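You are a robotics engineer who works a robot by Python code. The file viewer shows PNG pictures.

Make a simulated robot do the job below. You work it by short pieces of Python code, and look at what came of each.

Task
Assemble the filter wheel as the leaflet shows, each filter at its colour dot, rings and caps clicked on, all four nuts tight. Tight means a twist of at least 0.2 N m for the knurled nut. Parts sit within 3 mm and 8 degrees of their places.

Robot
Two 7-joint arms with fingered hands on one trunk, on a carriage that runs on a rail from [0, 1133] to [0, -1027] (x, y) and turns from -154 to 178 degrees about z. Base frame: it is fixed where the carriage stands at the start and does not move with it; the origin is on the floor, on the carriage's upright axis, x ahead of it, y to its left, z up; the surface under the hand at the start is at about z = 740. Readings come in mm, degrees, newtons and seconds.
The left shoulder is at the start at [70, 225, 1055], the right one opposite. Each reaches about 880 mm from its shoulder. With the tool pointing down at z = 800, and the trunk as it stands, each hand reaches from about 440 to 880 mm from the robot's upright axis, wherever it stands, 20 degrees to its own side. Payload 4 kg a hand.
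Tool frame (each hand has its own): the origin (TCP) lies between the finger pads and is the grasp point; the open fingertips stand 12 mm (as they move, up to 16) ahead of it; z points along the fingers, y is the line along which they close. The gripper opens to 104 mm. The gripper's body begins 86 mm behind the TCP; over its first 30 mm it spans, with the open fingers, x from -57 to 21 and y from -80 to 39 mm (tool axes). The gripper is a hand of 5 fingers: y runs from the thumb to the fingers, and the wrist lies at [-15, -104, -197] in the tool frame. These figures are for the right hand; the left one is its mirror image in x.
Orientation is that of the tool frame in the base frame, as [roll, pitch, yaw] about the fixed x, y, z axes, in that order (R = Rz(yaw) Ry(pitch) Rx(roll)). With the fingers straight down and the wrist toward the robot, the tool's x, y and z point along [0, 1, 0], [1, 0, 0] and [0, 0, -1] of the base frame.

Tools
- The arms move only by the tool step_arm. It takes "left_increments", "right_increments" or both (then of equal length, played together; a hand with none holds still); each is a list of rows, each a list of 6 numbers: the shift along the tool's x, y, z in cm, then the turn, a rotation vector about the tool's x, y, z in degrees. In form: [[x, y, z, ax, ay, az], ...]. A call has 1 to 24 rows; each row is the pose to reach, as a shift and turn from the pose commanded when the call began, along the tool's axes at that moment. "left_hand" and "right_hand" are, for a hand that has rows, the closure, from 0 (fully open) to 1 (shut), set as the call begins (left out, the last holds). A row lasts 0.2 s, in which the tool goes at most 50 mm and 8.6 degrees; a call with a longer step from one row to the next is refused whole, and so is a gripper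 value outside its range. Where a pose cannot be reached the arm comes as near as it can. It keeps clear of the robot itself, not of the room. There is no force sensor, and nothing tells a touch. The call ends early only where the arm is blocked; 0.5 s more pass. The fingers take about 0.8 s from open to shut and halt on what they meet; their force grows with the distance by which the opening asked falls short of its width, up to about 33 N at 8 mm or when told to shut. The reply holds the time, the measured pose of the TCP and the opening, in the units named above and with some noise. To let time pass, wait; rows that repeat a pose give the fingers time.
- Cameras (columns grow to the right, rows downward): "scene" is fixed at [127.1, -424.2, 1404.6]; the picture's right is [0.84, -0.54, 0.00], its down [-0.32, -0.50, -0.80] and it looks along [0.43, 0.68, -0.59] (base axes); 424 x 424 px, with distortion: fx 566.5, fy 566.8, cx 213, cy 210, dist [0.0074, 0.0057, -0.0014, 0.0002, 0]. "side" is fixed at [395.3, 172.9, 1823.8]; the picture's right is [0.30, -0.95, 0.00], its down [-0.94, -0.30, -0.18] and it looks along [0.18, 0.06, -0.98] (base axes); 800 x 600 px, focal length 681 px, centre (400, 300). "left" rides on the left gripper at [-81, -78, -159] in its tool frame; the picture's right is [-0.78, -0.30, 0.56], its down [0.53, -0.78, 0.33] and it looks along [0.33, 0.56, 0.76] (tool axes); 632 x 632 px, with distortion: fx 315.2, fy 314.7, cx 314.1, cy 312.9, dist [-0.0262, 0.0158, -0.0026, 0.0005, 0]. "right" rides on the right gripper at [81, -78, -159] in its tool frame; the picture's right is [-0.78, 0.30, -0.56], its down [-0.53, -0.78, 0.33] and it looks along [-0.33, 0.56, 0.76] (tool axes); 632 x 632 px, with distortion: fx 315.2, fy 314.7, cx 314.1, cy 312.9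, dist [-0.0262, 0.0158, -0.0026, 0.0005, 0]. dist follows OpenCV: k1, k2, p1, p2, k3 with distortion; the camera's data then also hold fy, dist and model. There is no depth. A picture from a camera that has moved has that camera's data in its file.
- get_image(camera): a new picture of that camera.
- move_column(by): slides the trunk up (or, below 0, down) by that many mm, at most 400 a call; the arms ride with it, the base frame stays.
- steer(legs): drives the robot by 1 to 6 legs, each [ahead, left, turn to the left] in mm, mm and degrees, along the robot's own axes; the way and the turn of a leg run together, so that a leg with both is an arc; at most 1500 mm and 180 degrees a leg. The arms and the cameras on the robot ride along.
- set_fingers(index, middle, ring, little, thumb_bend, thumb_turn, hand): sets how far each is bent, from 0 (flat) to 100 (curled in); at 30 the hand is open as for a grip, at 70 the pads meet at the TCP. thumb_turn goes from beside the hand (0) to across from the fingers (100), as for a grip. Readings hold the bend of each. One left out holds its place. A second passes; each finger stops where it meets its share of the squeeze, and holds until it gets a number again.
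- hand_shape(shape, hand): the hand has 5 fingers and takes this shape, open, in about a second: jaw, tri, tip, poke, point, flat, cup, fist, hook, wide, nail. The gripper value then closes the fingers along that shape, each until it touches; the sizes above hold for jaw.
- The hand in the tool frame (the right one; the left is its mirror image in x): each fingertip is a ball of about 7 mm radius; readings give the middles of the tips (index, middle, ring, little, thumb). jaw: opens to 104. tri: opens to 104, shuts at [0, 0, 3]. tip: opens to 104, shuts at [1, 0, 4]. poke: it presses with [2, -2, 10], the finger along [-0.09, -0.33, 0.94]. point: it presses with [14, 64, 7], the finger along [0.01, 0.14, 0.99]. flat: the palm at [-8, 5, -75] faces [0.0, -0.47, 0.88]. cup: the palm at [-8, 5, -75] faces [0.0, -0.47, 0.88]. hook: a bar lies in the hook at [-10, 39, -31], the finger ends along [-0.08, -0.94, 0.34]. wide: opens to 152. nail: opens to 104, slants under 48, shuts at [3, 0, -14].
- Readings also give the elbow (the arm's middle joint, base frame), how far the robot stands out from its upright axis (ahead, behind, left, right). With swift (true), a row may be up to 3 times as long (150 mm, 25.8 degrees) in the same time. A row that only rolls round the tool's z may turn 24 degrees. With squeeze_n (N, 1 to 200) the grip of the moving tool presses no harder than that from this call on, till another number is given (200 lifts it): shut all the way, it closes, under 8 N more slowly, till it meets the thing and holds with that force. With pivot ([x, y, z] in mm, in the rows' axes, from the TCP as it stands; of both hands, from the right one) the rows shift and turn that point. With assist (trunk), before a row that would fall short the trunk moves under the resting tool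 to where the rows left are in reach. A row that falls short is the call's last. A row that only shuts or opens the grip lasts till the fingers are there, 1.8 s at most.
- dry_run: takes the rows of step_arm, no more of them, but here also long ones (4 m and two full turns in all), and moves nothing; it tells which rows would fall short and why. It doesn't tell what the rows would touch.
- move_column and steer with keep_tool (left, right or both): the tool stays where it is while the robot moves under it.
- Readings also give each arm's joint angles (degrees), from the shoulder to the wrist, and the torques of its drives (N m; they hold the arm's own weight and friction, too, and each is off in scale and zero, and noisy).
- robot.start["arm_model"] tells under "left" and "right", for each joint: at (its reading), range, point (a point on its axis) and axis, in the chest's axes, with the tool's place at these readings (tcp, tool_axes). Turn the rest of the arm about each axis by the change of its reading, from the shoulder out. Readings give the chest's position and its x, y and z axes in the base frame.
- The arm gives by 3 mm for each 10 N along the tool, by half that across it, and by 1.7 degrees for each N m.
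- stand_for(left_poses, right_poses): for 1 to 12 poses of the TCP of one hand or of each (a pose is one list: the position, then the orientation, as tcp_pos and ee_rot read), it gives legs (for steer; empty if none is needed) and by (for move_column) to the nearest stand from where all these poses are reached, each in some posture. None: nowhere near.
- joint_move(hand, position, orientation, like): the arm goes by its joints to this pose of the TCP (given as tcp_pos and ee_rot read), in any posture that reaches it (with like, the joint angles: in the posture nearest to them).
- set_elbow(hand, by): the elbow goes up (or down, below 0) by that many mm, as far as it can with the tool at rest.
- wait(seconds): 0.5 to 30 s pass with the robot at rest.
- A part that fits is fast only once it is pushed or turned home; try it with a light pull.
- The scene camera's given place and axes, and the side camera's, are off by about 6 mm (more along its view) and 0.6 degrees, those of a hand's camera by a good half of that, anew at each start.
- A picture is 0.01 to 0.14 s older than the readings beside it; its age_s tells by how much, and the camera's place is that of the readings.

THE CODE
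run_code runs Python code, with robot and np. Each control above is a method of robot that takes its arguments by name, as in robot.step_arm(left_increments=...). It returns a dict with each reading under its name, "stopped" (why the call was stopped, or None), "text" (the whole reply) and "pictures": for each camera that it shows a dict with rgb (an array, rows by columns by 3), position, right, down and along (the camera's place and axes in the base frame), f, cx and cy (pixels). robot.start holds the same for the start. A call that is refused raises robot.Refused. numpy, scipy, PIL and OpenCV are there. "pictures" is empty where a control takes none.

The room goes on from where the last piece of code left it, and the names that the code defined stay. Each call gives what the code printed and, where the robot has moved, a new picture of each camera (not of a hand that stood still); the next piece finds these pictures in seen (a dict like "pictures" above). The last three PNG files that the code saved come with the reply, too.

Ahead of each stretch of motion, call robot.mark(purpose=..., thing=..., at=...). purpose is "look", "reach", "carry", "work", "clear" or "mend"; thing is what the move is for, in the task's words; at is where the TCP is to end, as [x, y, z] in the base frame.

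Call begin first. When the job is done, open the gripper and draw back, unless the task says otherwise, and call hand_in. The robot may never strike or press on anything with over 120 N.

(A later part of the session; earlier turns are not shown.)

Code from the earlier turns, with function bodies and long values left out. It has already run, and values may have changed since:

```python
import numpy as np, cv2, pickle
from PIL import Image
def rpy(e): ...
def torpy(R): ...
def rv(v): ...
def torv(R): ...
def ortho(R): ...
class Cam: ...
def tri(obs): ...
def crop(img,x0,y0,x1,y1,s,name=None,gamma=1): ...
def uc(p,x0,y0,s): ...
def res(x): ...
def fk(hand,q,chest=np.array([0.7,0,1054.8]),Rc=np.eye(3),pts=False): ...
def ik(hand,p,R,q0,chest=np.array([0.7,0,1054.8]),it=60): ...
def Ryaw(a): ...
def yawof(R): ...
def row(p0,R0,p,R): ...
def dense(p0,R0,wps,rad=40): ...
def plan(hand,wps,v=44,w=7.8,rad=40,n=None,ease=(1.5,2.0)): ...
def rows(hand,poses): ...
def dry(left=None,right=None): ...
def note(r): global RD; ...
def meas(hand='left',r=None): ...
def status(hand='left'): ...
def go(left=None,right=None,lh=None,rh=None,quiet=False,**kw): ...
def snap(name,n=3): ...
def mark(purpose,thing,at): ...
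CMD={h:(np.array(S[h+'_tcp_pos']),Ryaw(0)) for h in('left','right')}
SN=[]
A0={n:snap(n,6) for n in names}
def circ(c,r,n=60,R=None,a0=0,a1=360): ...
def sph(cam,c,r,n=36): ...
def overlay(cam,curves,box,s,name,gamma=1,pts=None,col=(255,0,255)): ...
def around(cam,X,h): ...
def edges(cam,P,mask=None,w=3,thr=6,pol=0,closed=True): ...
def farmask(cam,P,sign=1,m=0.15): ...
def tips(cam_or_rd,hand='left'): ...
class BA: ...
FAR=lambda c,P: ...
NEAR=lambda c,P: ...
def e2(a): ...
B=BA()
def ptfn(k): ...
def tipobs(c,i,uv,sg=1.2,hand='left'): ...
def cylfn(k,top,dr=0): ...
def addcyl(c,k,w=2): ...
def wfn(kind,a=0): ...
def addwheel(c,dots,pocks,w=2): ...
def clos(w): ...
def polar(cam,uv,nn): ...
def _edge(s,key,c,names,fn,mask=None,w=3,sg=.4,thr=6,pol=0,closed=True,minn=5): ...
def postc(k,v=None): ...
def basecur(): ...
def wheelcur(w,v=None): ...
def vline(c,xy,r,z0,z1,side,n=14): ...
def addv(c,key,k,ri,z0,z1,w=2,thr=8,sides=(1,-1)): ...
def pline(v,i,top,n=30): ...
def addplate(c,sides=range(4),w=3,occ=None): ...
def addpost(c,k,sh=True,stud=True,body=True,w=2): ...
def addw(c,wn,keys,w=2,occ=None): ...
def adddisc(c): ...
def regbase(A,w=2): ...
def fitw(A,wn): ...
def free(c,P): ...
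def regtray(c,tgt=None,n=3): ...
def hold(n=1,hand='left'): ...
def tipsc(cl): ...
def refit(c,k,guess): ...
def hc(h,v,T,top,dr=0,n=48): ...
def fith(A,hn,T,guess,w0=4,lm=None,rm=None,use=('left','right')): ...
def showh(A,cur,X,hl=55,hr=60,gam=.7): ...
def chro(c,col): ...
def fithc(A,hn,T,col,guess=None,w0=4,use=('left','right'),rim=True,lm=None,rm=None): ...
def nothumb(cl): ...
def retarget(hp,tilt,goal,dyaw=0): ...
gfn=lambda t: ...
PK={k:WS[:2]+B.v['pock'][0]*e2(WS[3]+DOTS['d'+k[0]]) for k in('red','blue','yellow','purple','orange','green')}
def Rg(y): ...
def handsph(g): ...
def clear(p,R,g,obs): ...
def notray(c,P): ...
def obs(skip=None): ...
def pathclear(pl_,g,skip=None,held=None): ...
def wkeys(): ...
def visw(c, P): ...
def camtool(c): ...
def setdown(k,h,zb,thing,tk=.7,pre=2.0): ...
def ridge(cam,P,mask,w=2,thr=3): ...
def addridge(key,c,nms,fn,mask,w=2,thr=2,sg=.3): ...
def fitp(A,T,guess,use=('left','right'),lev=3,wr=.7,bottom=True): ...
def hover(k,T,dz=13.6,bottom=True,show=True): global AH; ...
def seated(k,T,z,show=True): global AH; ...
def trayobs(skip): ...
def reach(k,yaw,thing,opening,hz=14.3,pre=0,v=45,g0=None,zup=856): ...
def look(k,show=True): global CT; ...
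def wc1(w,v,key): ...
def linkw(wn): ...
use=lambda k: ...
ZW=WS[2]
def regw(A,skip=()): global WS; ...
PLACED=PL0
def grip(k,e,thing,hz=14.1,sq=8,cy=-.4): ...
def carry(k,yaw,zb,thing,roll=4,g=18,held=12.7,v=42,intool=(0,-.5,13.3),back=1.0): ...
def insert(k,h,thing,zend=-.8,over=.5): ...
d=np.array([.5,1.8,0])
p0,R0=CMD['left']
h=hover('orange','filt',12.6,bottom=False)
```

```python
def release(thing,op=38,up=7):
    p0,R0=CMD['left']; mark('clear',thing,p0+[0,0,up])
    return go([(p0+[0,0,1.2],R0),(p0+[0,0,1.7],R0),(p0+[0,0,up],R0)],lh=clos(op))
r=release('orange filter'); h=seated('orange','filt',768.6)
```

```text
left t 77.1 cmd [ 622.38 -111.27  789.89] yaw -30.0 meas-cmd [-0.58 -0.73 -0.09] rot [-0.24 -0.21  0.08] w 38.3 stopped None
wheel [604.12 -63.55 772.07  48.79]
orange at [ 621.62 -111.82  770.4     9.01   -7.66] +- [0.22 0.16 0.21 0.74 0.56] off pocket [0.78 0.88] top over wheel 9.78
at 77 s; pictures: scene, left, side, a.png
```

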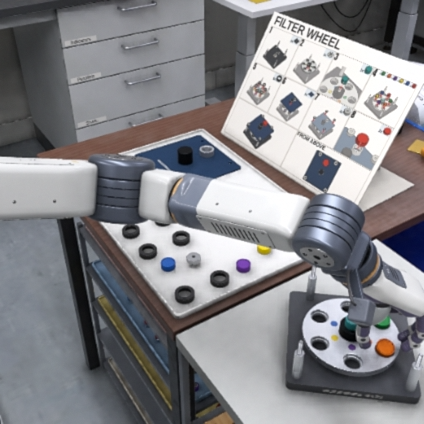

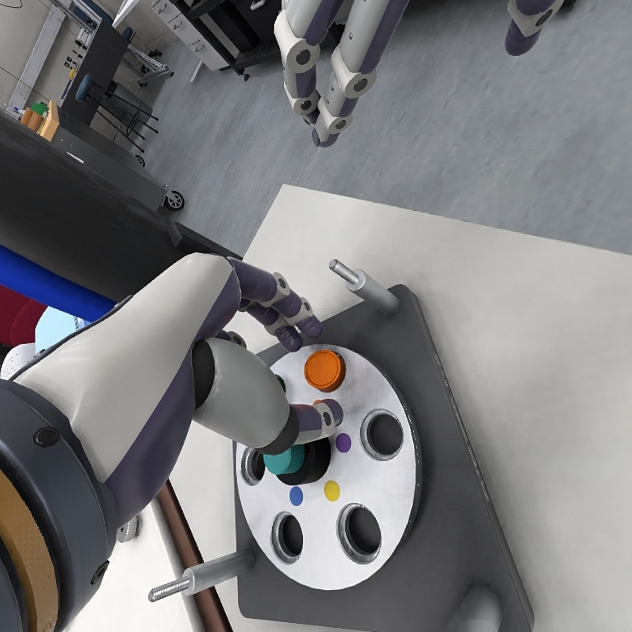

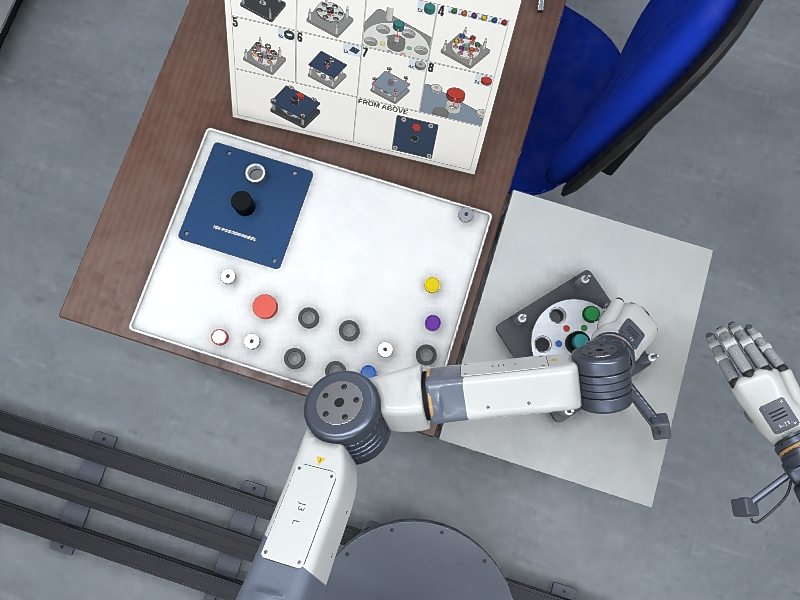

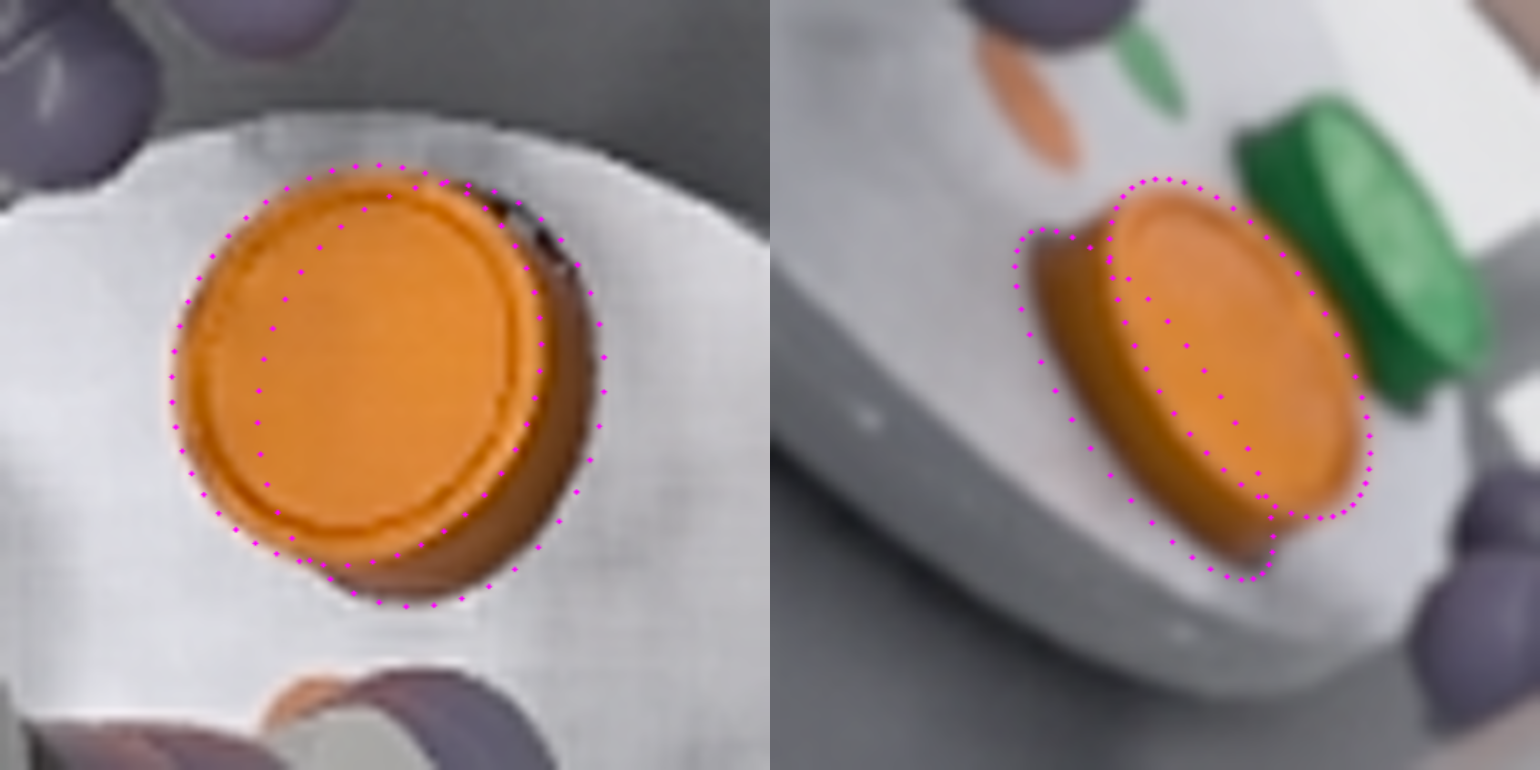

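```python
def nudge(k,h,thing,yaw):
    n=np.array([h[4],-h[3]]); u=n/np.linalg.norm(n); p0,R0=CMD['left']; R1=Ryaw(yaw); off=camtool(AH['left'])[0]-p0
    q=PK[k]-off[:2]-.8*u; zt=ZW+8+12
    mark('mend',thing,np.r_[q,zt-1.8])
    go([(np.r_[p0[:2],zt+5.5],R0),(np.r_[q,zt+9],R1)],quiet=True)
    return go([(np.r_[q+s*u,zt+z],R1) for s,z in((0,9),(0,7),(0,4),(.5,2),(1.5,1),(2.5,0),(2.5,-1.8))],lh=1)
r=nudge('orange',h,'orange filter',-30); h=seated('orange','filt',768.6); print(camtool(AH['left'])[0])
```

```text
left t 81.1 cmd [ 621.09 -113.72  790.28] yaw -30.0 meas-cmd [-0.69 -1.18  1.52] rot [-0.05 -0.09 -0.1 ] w 0.0 stopped None
wheel [604.3  -63.41 772.08  48.86]
orange at [ 621.78 -110.4   768.02    0.23   -1.14] +- [0.69 0.82 0.61 2.61 2.4 ] off pocket [0.7  2.14] top over wheel 7.39
[ 620.25 -114.48  791.76]
at 81 s; pictures: scene, left, side, a.png
```

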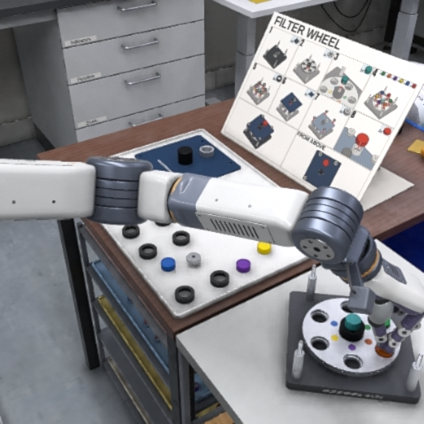

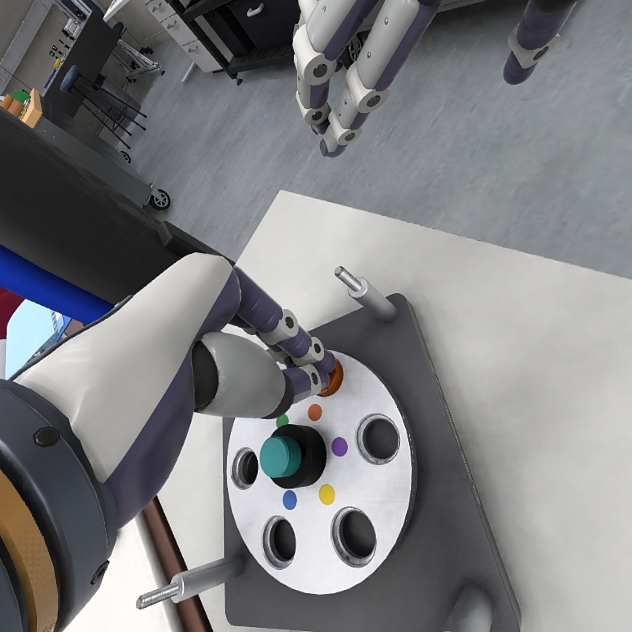

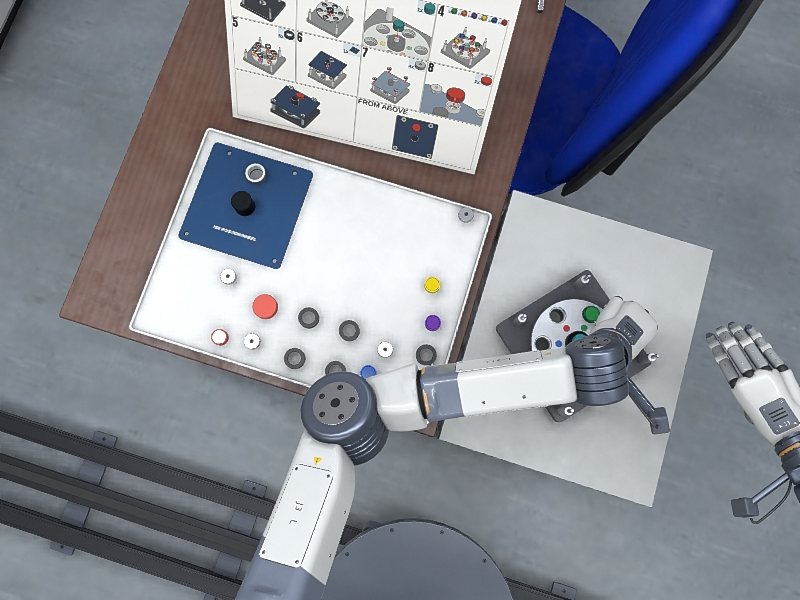

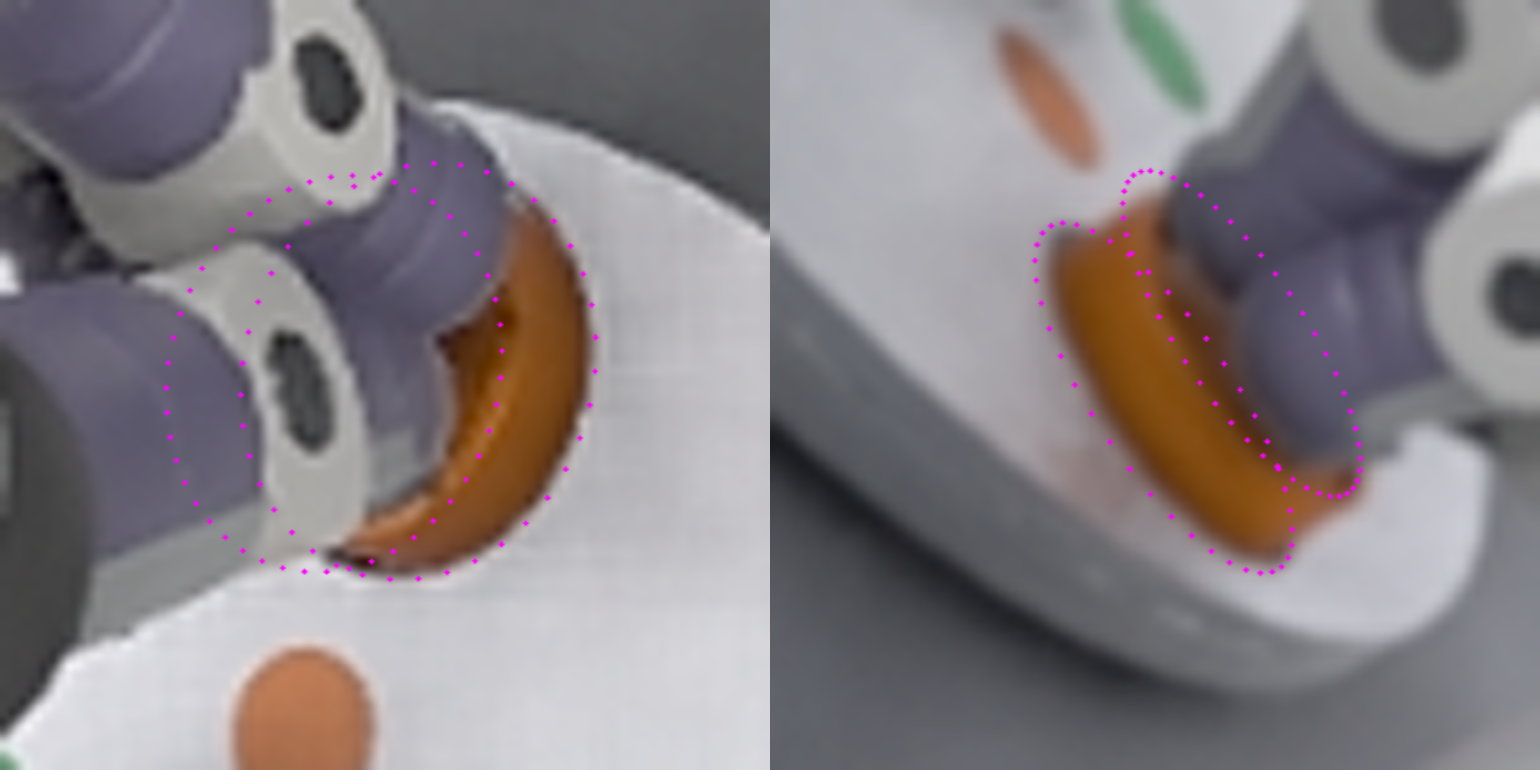

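```python
PLACED['orange']=(12.7,780.1)
TOFF=np.array([-1.6,0,-.2])
e=reach('purple',-33,'purple filter',40,hz=15.4)
def viewr(ks,z,r,name='b.png',h=60):
    Ar={'right':snap('right')}; regw(Ar); c=B.setc(Ar['right']); X=np.mean([PK[k] for k in ks],0)
    overlay(c,[circ(np.r_[PK[k],z],r) for k in ks],around(c,np.r_[X,776],h),6,name,.7)
viewr(['green','orange'],780.05,12.7,h=50)
```

```text
tray clearance (np.float64(9.9), 'R5')
12 
left t 83.9 cmd [572.6  158.91 760.13] yaw -33.0 meas-cmd [-0.4  -1.31  0.07] rot [ 0.08 -0.05 -0.2 ] w 40.5 stopped None
true-cmd [-1.04 -0.18 -0.28] part in tool [-0.17 -0.58 15.32] [[-8.6, 26.0, 3.6], [9.1, 28.0, 4.2]] [-0.2, -27.6, 2.3]
wheel [604.65 -62.88 772.07  49.  ]
at 84 s; pictures: scene, left, side, a.png, b.png
```

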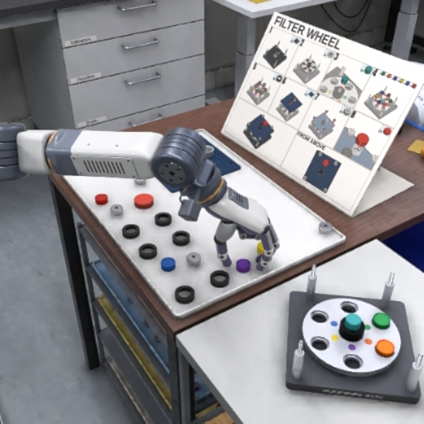

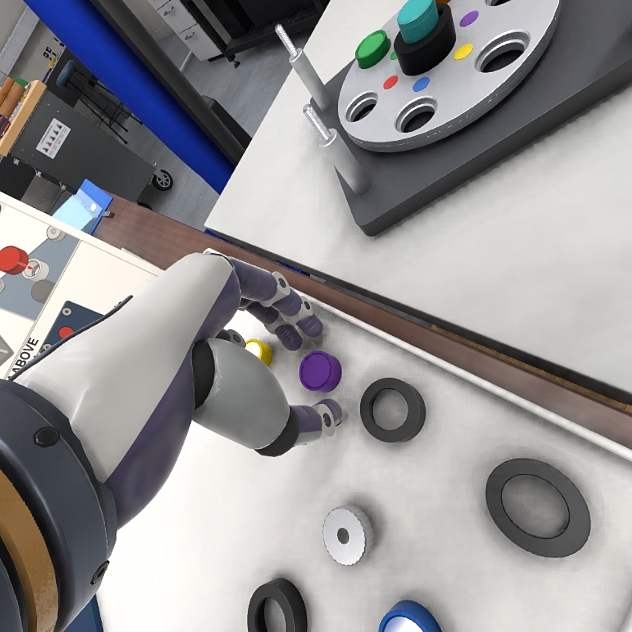

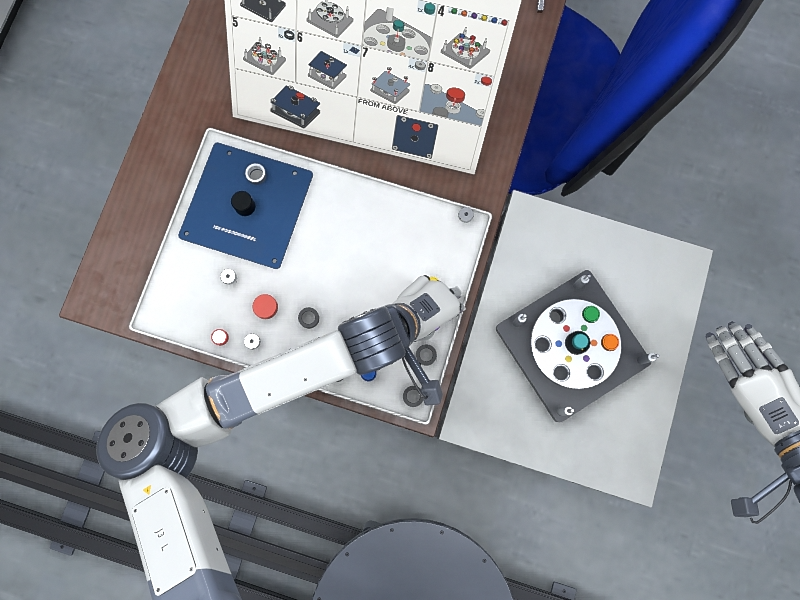

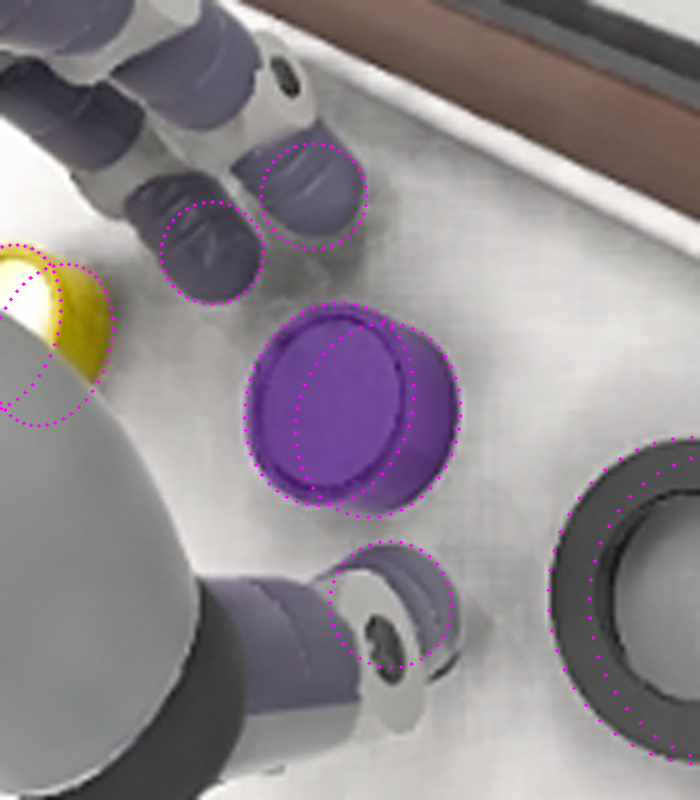

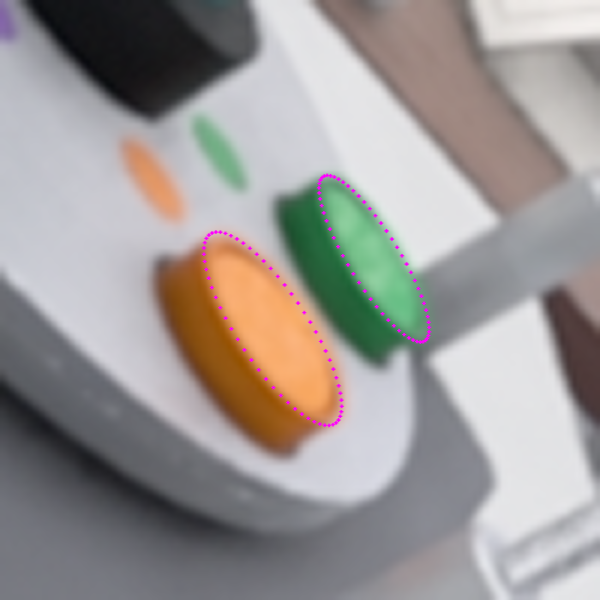

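```python
grip('purple',e,'purple filter',hz=15.3)
```

```text
corr [-0.25 -0.05 -0.02]
left t 85.5 cmd [572.36 158.86 760.11] yaw -33.0 meas-cmd [-0.36 -1.16  1.19] rot [ 0.08 -0.05 -0.2 ] w 18.2 stopped None
[[-8.9, 12.9, 2.7], [8.4, 14.5, 4.3]] [0.4, -20.8, 2.8]
height over tray 15.54 old place in tool [ 0.65 -0.5  15.54]
at 85 s; pictures: scene, left, side, a.png
```

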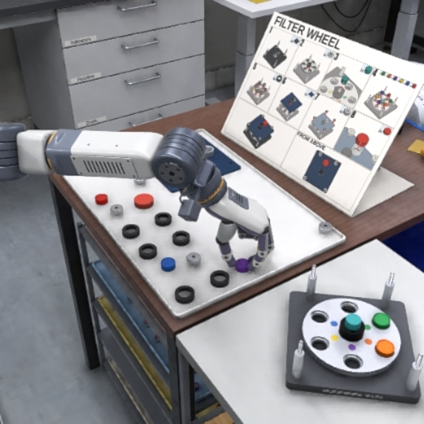

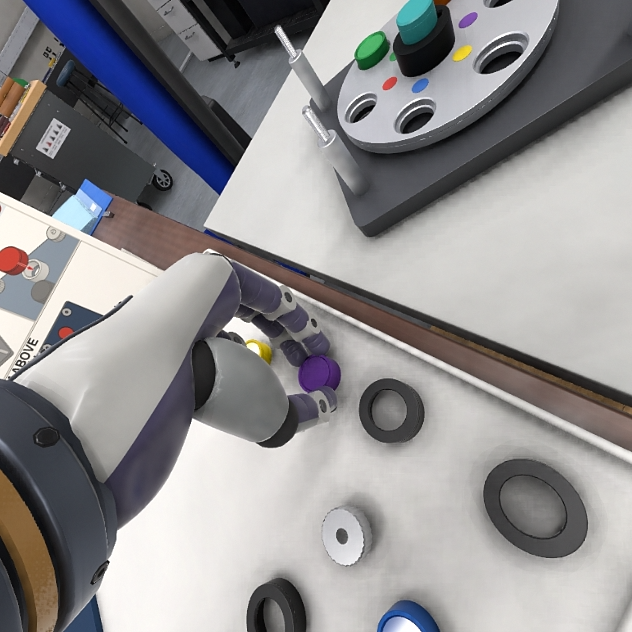

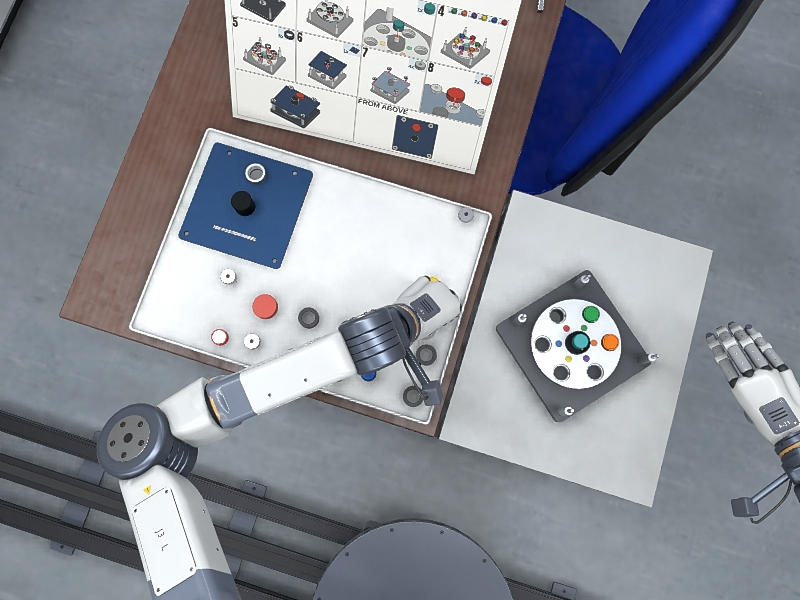

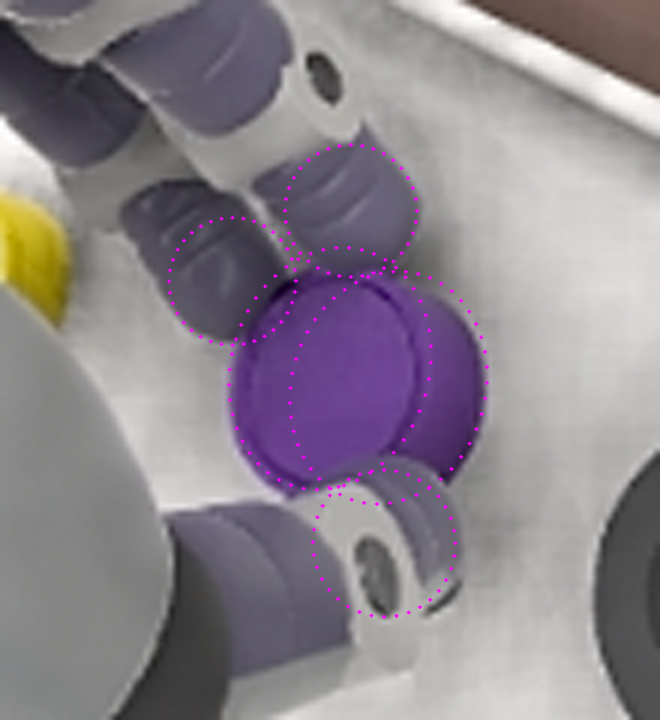

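```python
p0,R0=CMD['left']; mark('carry','purple filter',np.r_[PK['purple'],790])
r=go(plan('left',[(p0+[0,0,25],R0)],v=14,ease=(2,1))); print(RD['left_fingertips'])
c=snap('left'); ks=regtray(c); p,R=camtool(c); B.setc(c)
h,sd=fitp({'left':c},'filt',np.r_[p+R@[0,-2,15],0,0],use=('left',)); print(R.T@(h[:3]-p),h[3:],sd)
overlay(c,[hc(h,B.v,'filt',t) for t in(0,1)],(260,310,370,430),6,'a.png',.7);
```

```text
left t 86.8 cmd [572.36 158.86 785.11] yaw -33.0 meas-cmd [-0.86 -0.56  0.59] rot [ 0.08 -0.05 -0.2 ] w 16.1 stopped None
[[-9.1, 12.5, 3.6], [7.3, 14.4, 3.2], [25.1, -4.9, -64.8], [36.7, -6.0, -69.8], [0.4, -19.5, 3.2]]
[ 1.72 -1.24 15.53] [ 0.19 -5.85] [0.47 0.2  0.61 0.95 0.84]
at 87 s; pictures: scene, left, side, a.png
```

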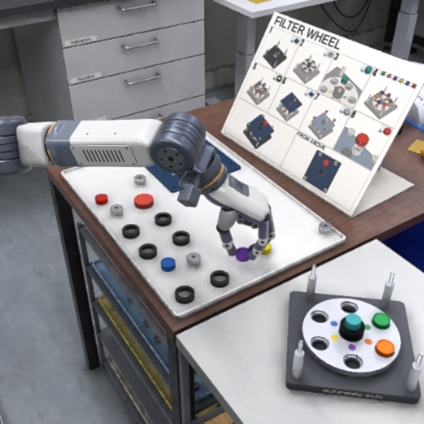

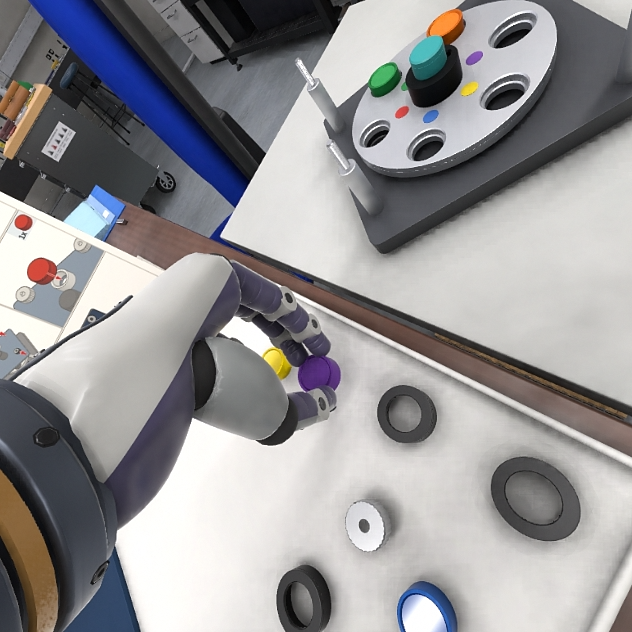

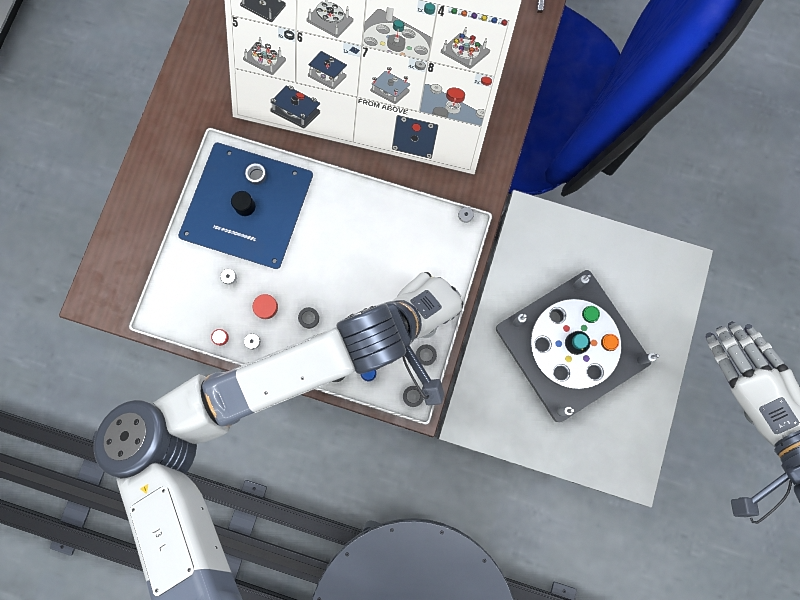

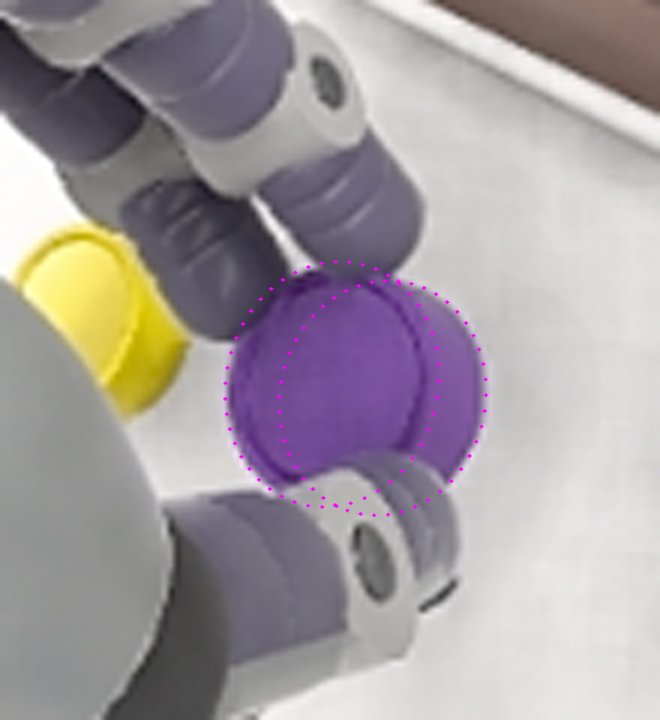

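```python
c0=c; r=note(robot.wait(seconds=1)); print(RD['left_fingertips'],RD['left_gripper_width'])
c=snap('left'); ks=regtray(c); p,R=camtool(c); B.setc(c)
h,sd=fitp({'left':c},'filt',np.r_[p+R@[0,-2,15],0,0],use=('left',)); print(R.T@(h[:3]-p),h[3:],sd)
Image.fromarray(np.hstack([crop(q.rgb,280,330,355,420,8,None,.7) for q in(SN[c0.id-1],c0,c)])).save('a.png')
```

```text
[[-9.1, 12.5, 3.6], [7.3, 14.4, 3.2], [25.4, -5.4, -65.7], [36.9, -4.9, -70.1], [0.4, -19.5, 3.2]] 15.4
[ 1.52 -1.24 15.56] [ 0.31 -5.79] [0.46 0.18 0.59 0.9  0.84]
at 88 s; pictures: scene, side, a.png
```

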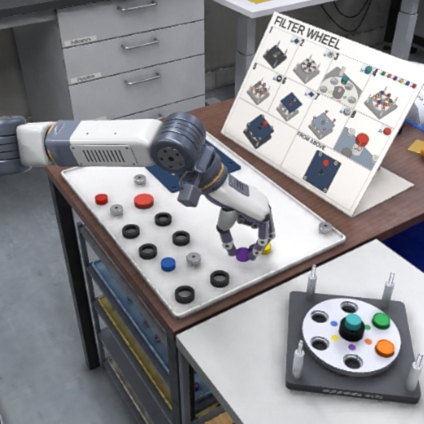

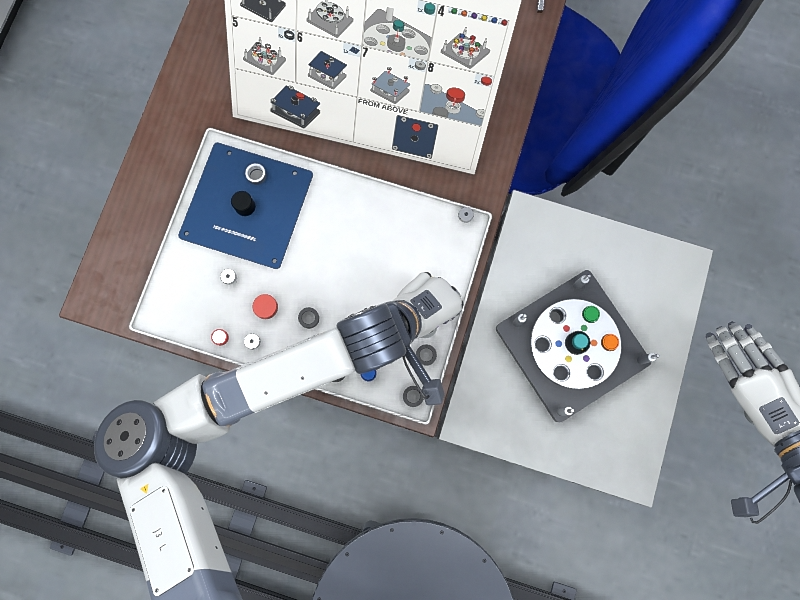

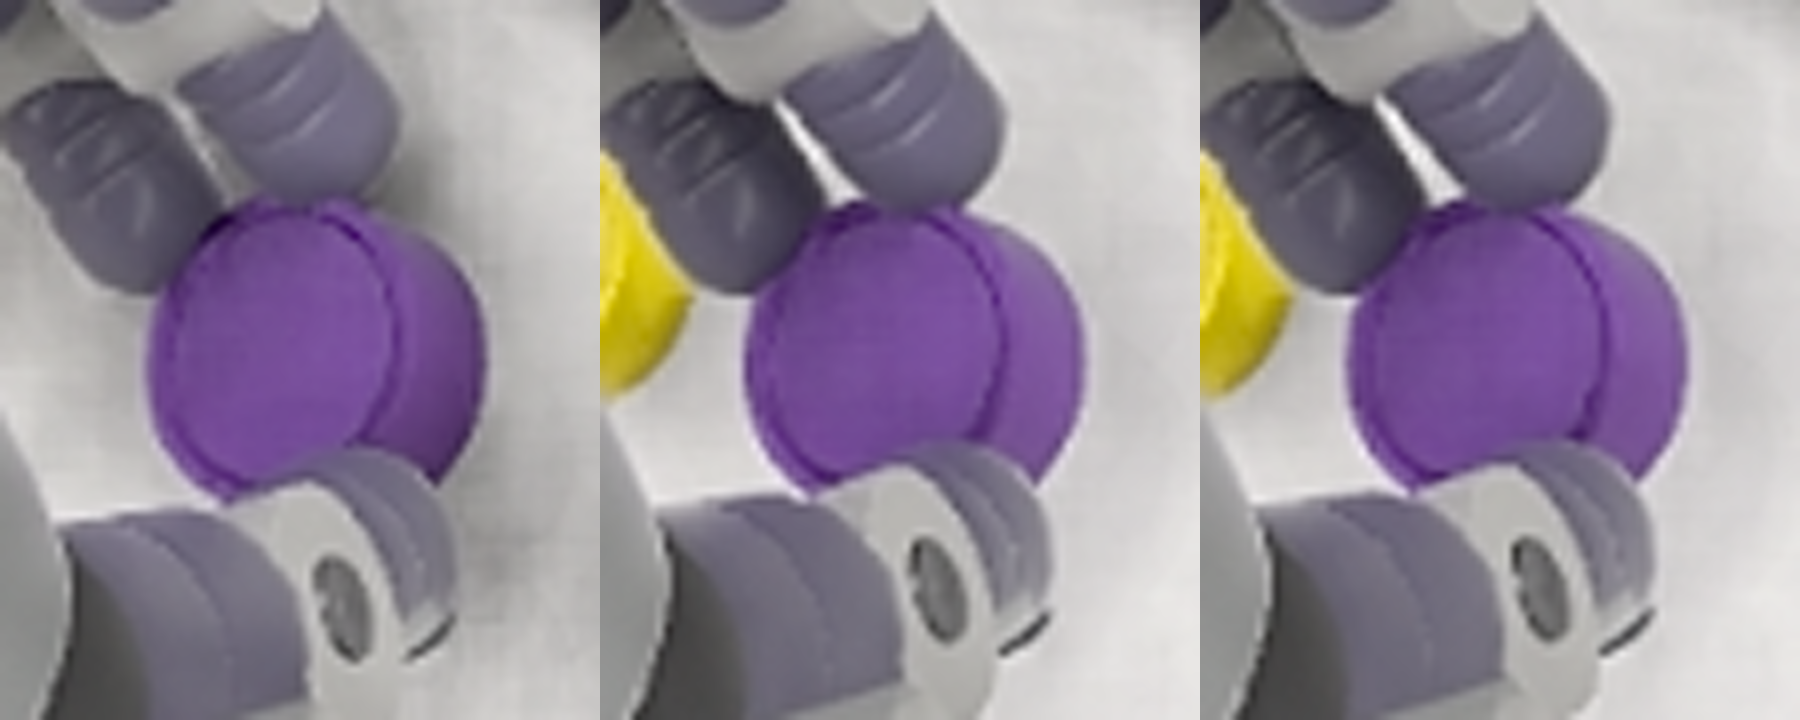

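```python
BOFF=np.array([-1.6,-.4,0.])
r=carry('purple',-35,ZW+4,'purple filter',roll=-.01,intool=(1.2,-1.3,15.3),back=0,v=36); h=hover('purple','filt',15.2)
```

```text
13 (np.float64(13.8), 'orange') 
left t 90.9 cmd [ 572.58 -103.39  791.38] yaw -35.0 meas-cmd [-0.68 -0.01 -0.68] rot [-0.16  0.11 -0.1 ] w 0.1 stopped None
wheel [604.46 -63.28 772.06  48.79]
tool [ 571.12 -103.74  791.53] [-1.46 -0.35  0.15]
held [ 565.76 -104.53  777.46   -7.23    6.35] +- [0.23 0.19 0.35 1.56 0.93] off pocket [-4.51 -2.2 ] in tool [-3.66 -3.98 14.07]
at 91 s; pictures: scene, left, side, a.png
```

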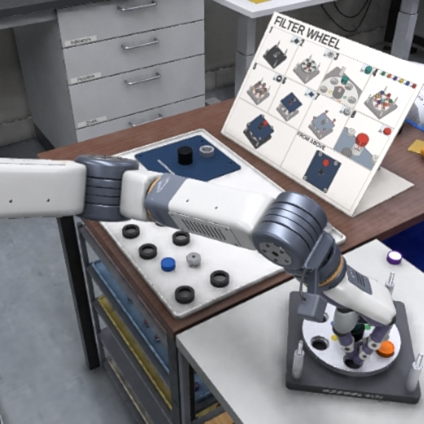

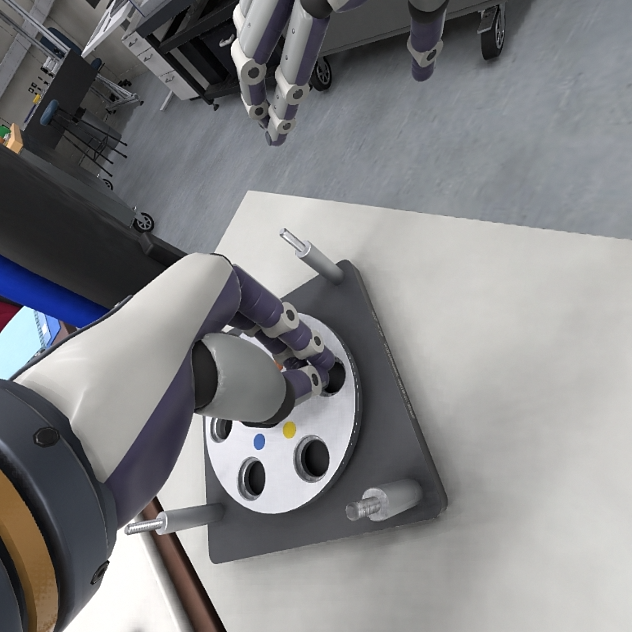

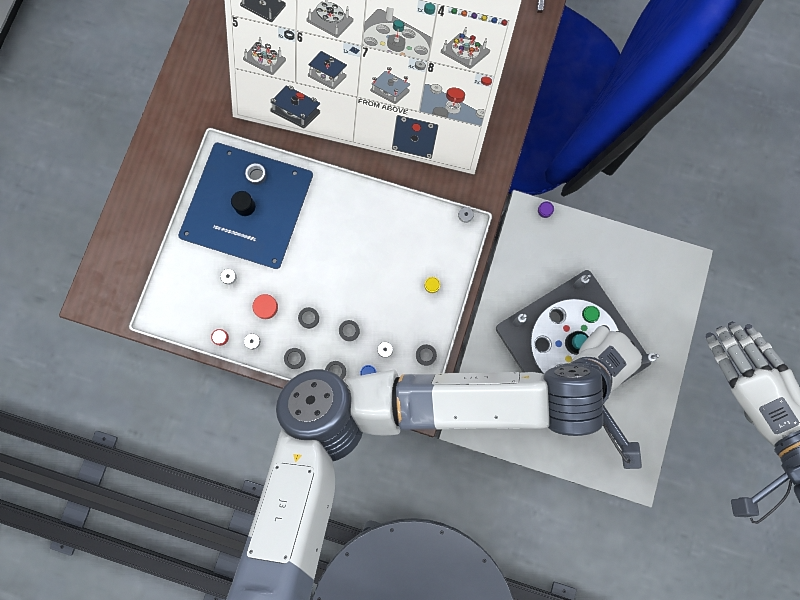

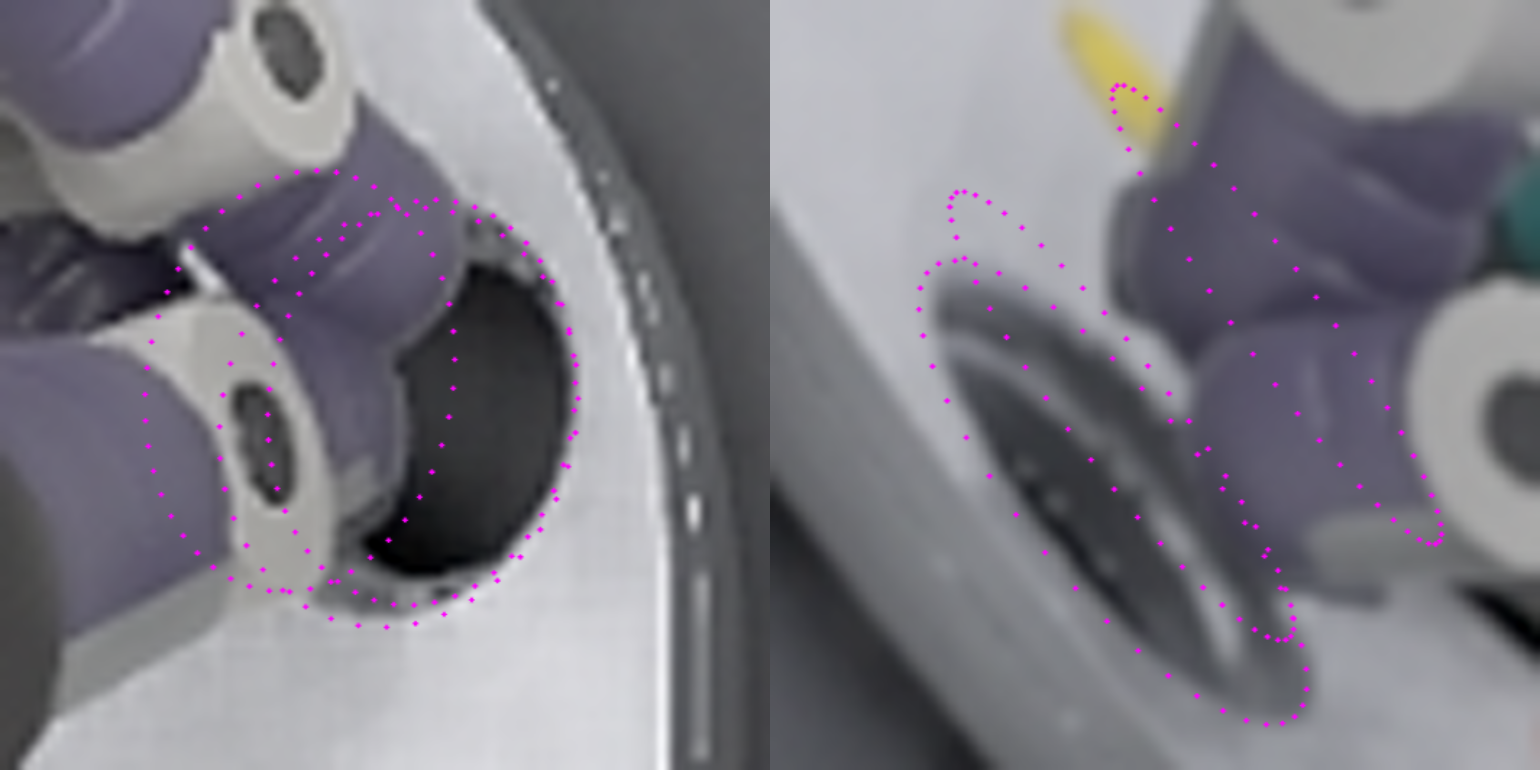

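```python
S3={n:snap(n,6) for n in('side','scene','right')}
for c in S3.values(): B.setc(c)
X,rs=tri([(S3['side'],np.array([546.,208.5])),(S3['scene'],np.array([395.,256.5]))]); print(X,rs)
ims=[]
for n,h in(('side',22),('scene',22),('right',22)):
    c=S3[n]; u=c.proj(X).astype(int); print(n,u); ims.append(crop(c.rgb,u[0]-h,u[1]-h,u[0]+h,u[1]+h,12,None,.8))
Image.fromarray(np.hstack(ims)).save('a.png')
c=S3['side']; print([c.atz(np.array(uv,float),740.4) for uv in((512.5,190.5),(713,251),(600,217))])
ims=[crop(A0['side'].rgb,410,301,454,345,12,None,.8),crop(A0['scene'].rgb,221,243,265,287,12,None,.8)]
Image.fromarray(np.hstack(ims)).save('b.png')
```

```text
[811.22  35.46 747.33] [array([ 0.3, -0.2]), array([-0.3,  0.1])]
side [546 208]
scene [394 256]
right [245 179]
[array([826.7 ,  96.67, 740.4 ]), array([ 826.74, -246.9 ,  740.4 ]), array([826.56, -54.54, 740.4 ])]
at 91 s; pictures: a.png, b.png
```

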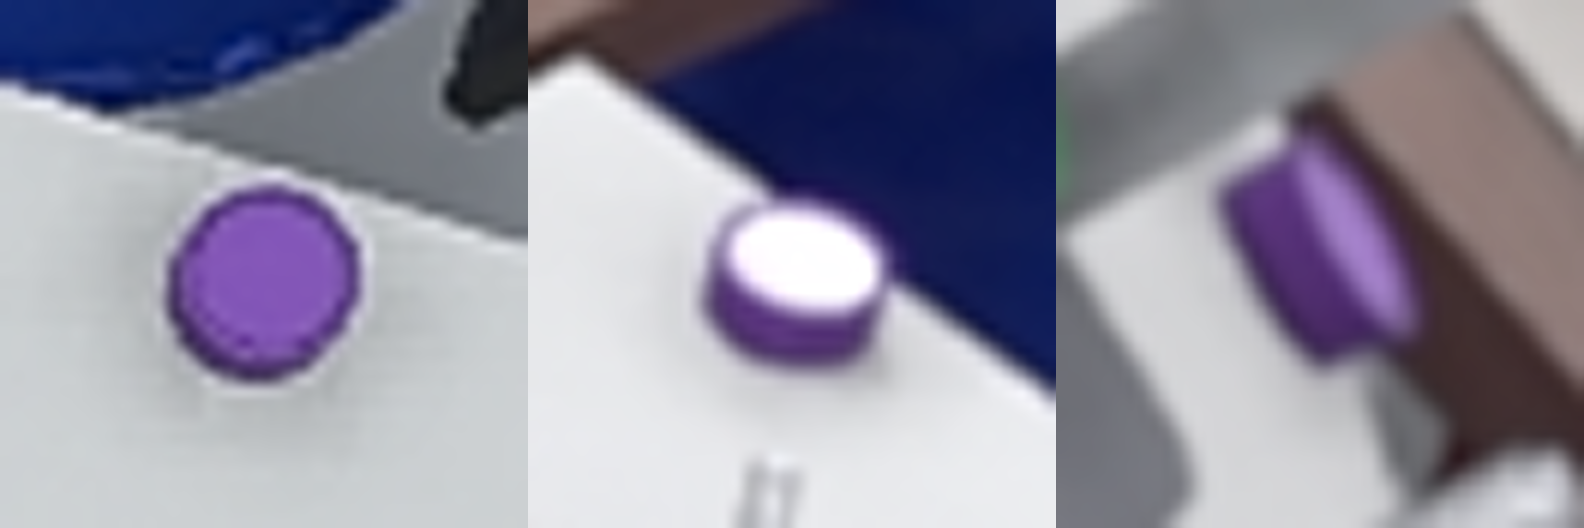

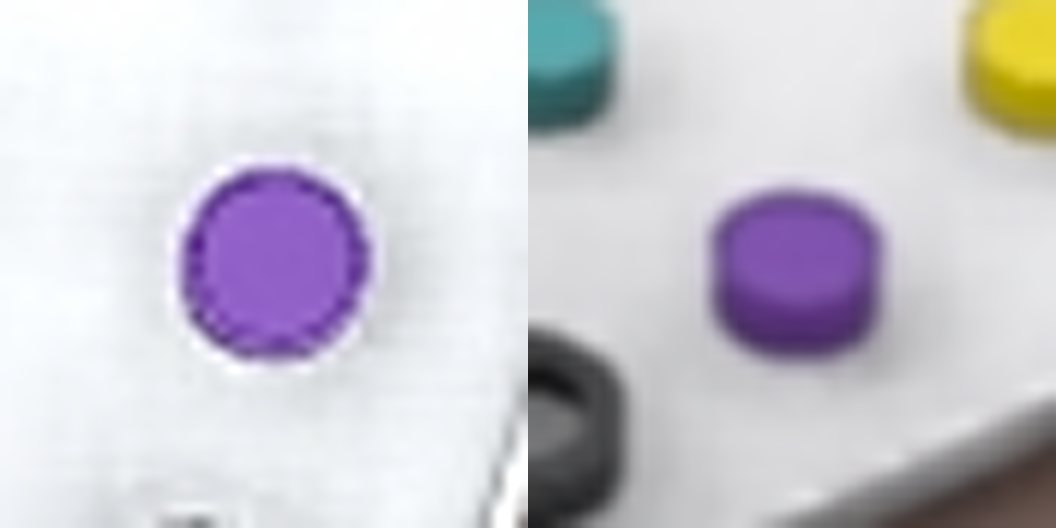

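```python
B.par('pu',[809,34,740.4],[5,5,.2])
pfn=lambda t:(['pu','filt'],lambda v:circ(v['pu']+[0,0,t*v['filt'][1]],v['filt'][0],48))
for it in range(4):
    for c in S3.values():
        if c.name=='right': regw({'right':c}) if it==0 else None
        B.edge('put',c,*pfn(1),mask=FAR,w=3,thr=8,sg=.4 if c.name=='side' else 1); B.edge('pub',c,*pfn(0),mask=NEAR,w=3,thr=8,sg=.4 if c.name=='side' else 1)
    B.solve(3,free=['pu'])
B.show(['pu'])
p0,R0=CMD['left']
for yaw in(-35,-25,-15,-5):
    for pit in(0,2):
        R1=Ryaw(yaw)@rv([-pit,0,0]); t=robot.dry_run(left_increments=[row(p0,R0,np.r_[p0[:2],860],R0),row(p0,R0,[790,30,850],R1),row(p0,R0,[810.5,34.5,790],R1),row(p0,R0,[810.5,34.5,754],R1)])['text']; print(yaw,pit,t[:t.find('left fingertips')][:260])
print(robot.stand_for(left_poses=[[810.5,34.5,754,180,0,75],[810.5,34.5,820,180,0,75]])['text'])
```

```text
wheel [604.65 -62.93 772.07  49.01]
pu [809.43  36.12 740.27] +- [0.29 0.3  0.19]
-35 0 left hand would fall short: row 3, 4 (row 3: the arm is stretched; short by 39.0 mm and 0.0 degrees; no clear posture reaches the last pose from here; it does with the tool turned by [5.0, -30.0, 0.0] degrees about the base axes; with assist the robot looks fo
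-35 2 left hand would fall short: row 3, 4 (row 3: joint 4 at its end (1 is at the shoulder); short by 21.0 mm and 0.0 degrees; no clear posture reaches the last pose from here; it does with the tool turned by [5.0, -30.0, 1.0] degrees about the base axes; with assi
-25 0 left hand would fall short: row 3, 4 (row 3: joint 4 at its end (1 is at the shoulder); short by 16.0 mm and 0.0 degrees; no clear posture reaches the last pose from here; it does with the tool turned by [10.0, -28.0, 0.0] degrees about the base axes; with ass
-25 2 left hand would fall short: row 4 (row 4: the arm is stretched; short by 32.0 mm and 0.0 degrees; the last pose is in reach with the trunk moved by -50.0 mm; with assist the robot looks for a place from which the rows are in reach)

-15 0 left hand would fall short: row 4 (row 4: the arm is stretched; short by 28.0 mm and 0.0 degrees; the last pose is in reach with the trunk moved by -50.0 mm; with assist the robot looks for a place from which the rows are in reach)

-15 2 every row is in reach

-5 0 left hand would fall short: row 4 (row 4: the arm is stretched; short by 29.0 mm and 0.0 degrees; the last pose is in reach with the trunk moved by -50.0 mm; with assist the robot looks for a place from which the rows are in reach)

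-5 2 every row is in reach

legs: [[0.0, 0.0, -60.0]]
by: 0.0
at 91 s; pictures: scene, side
```

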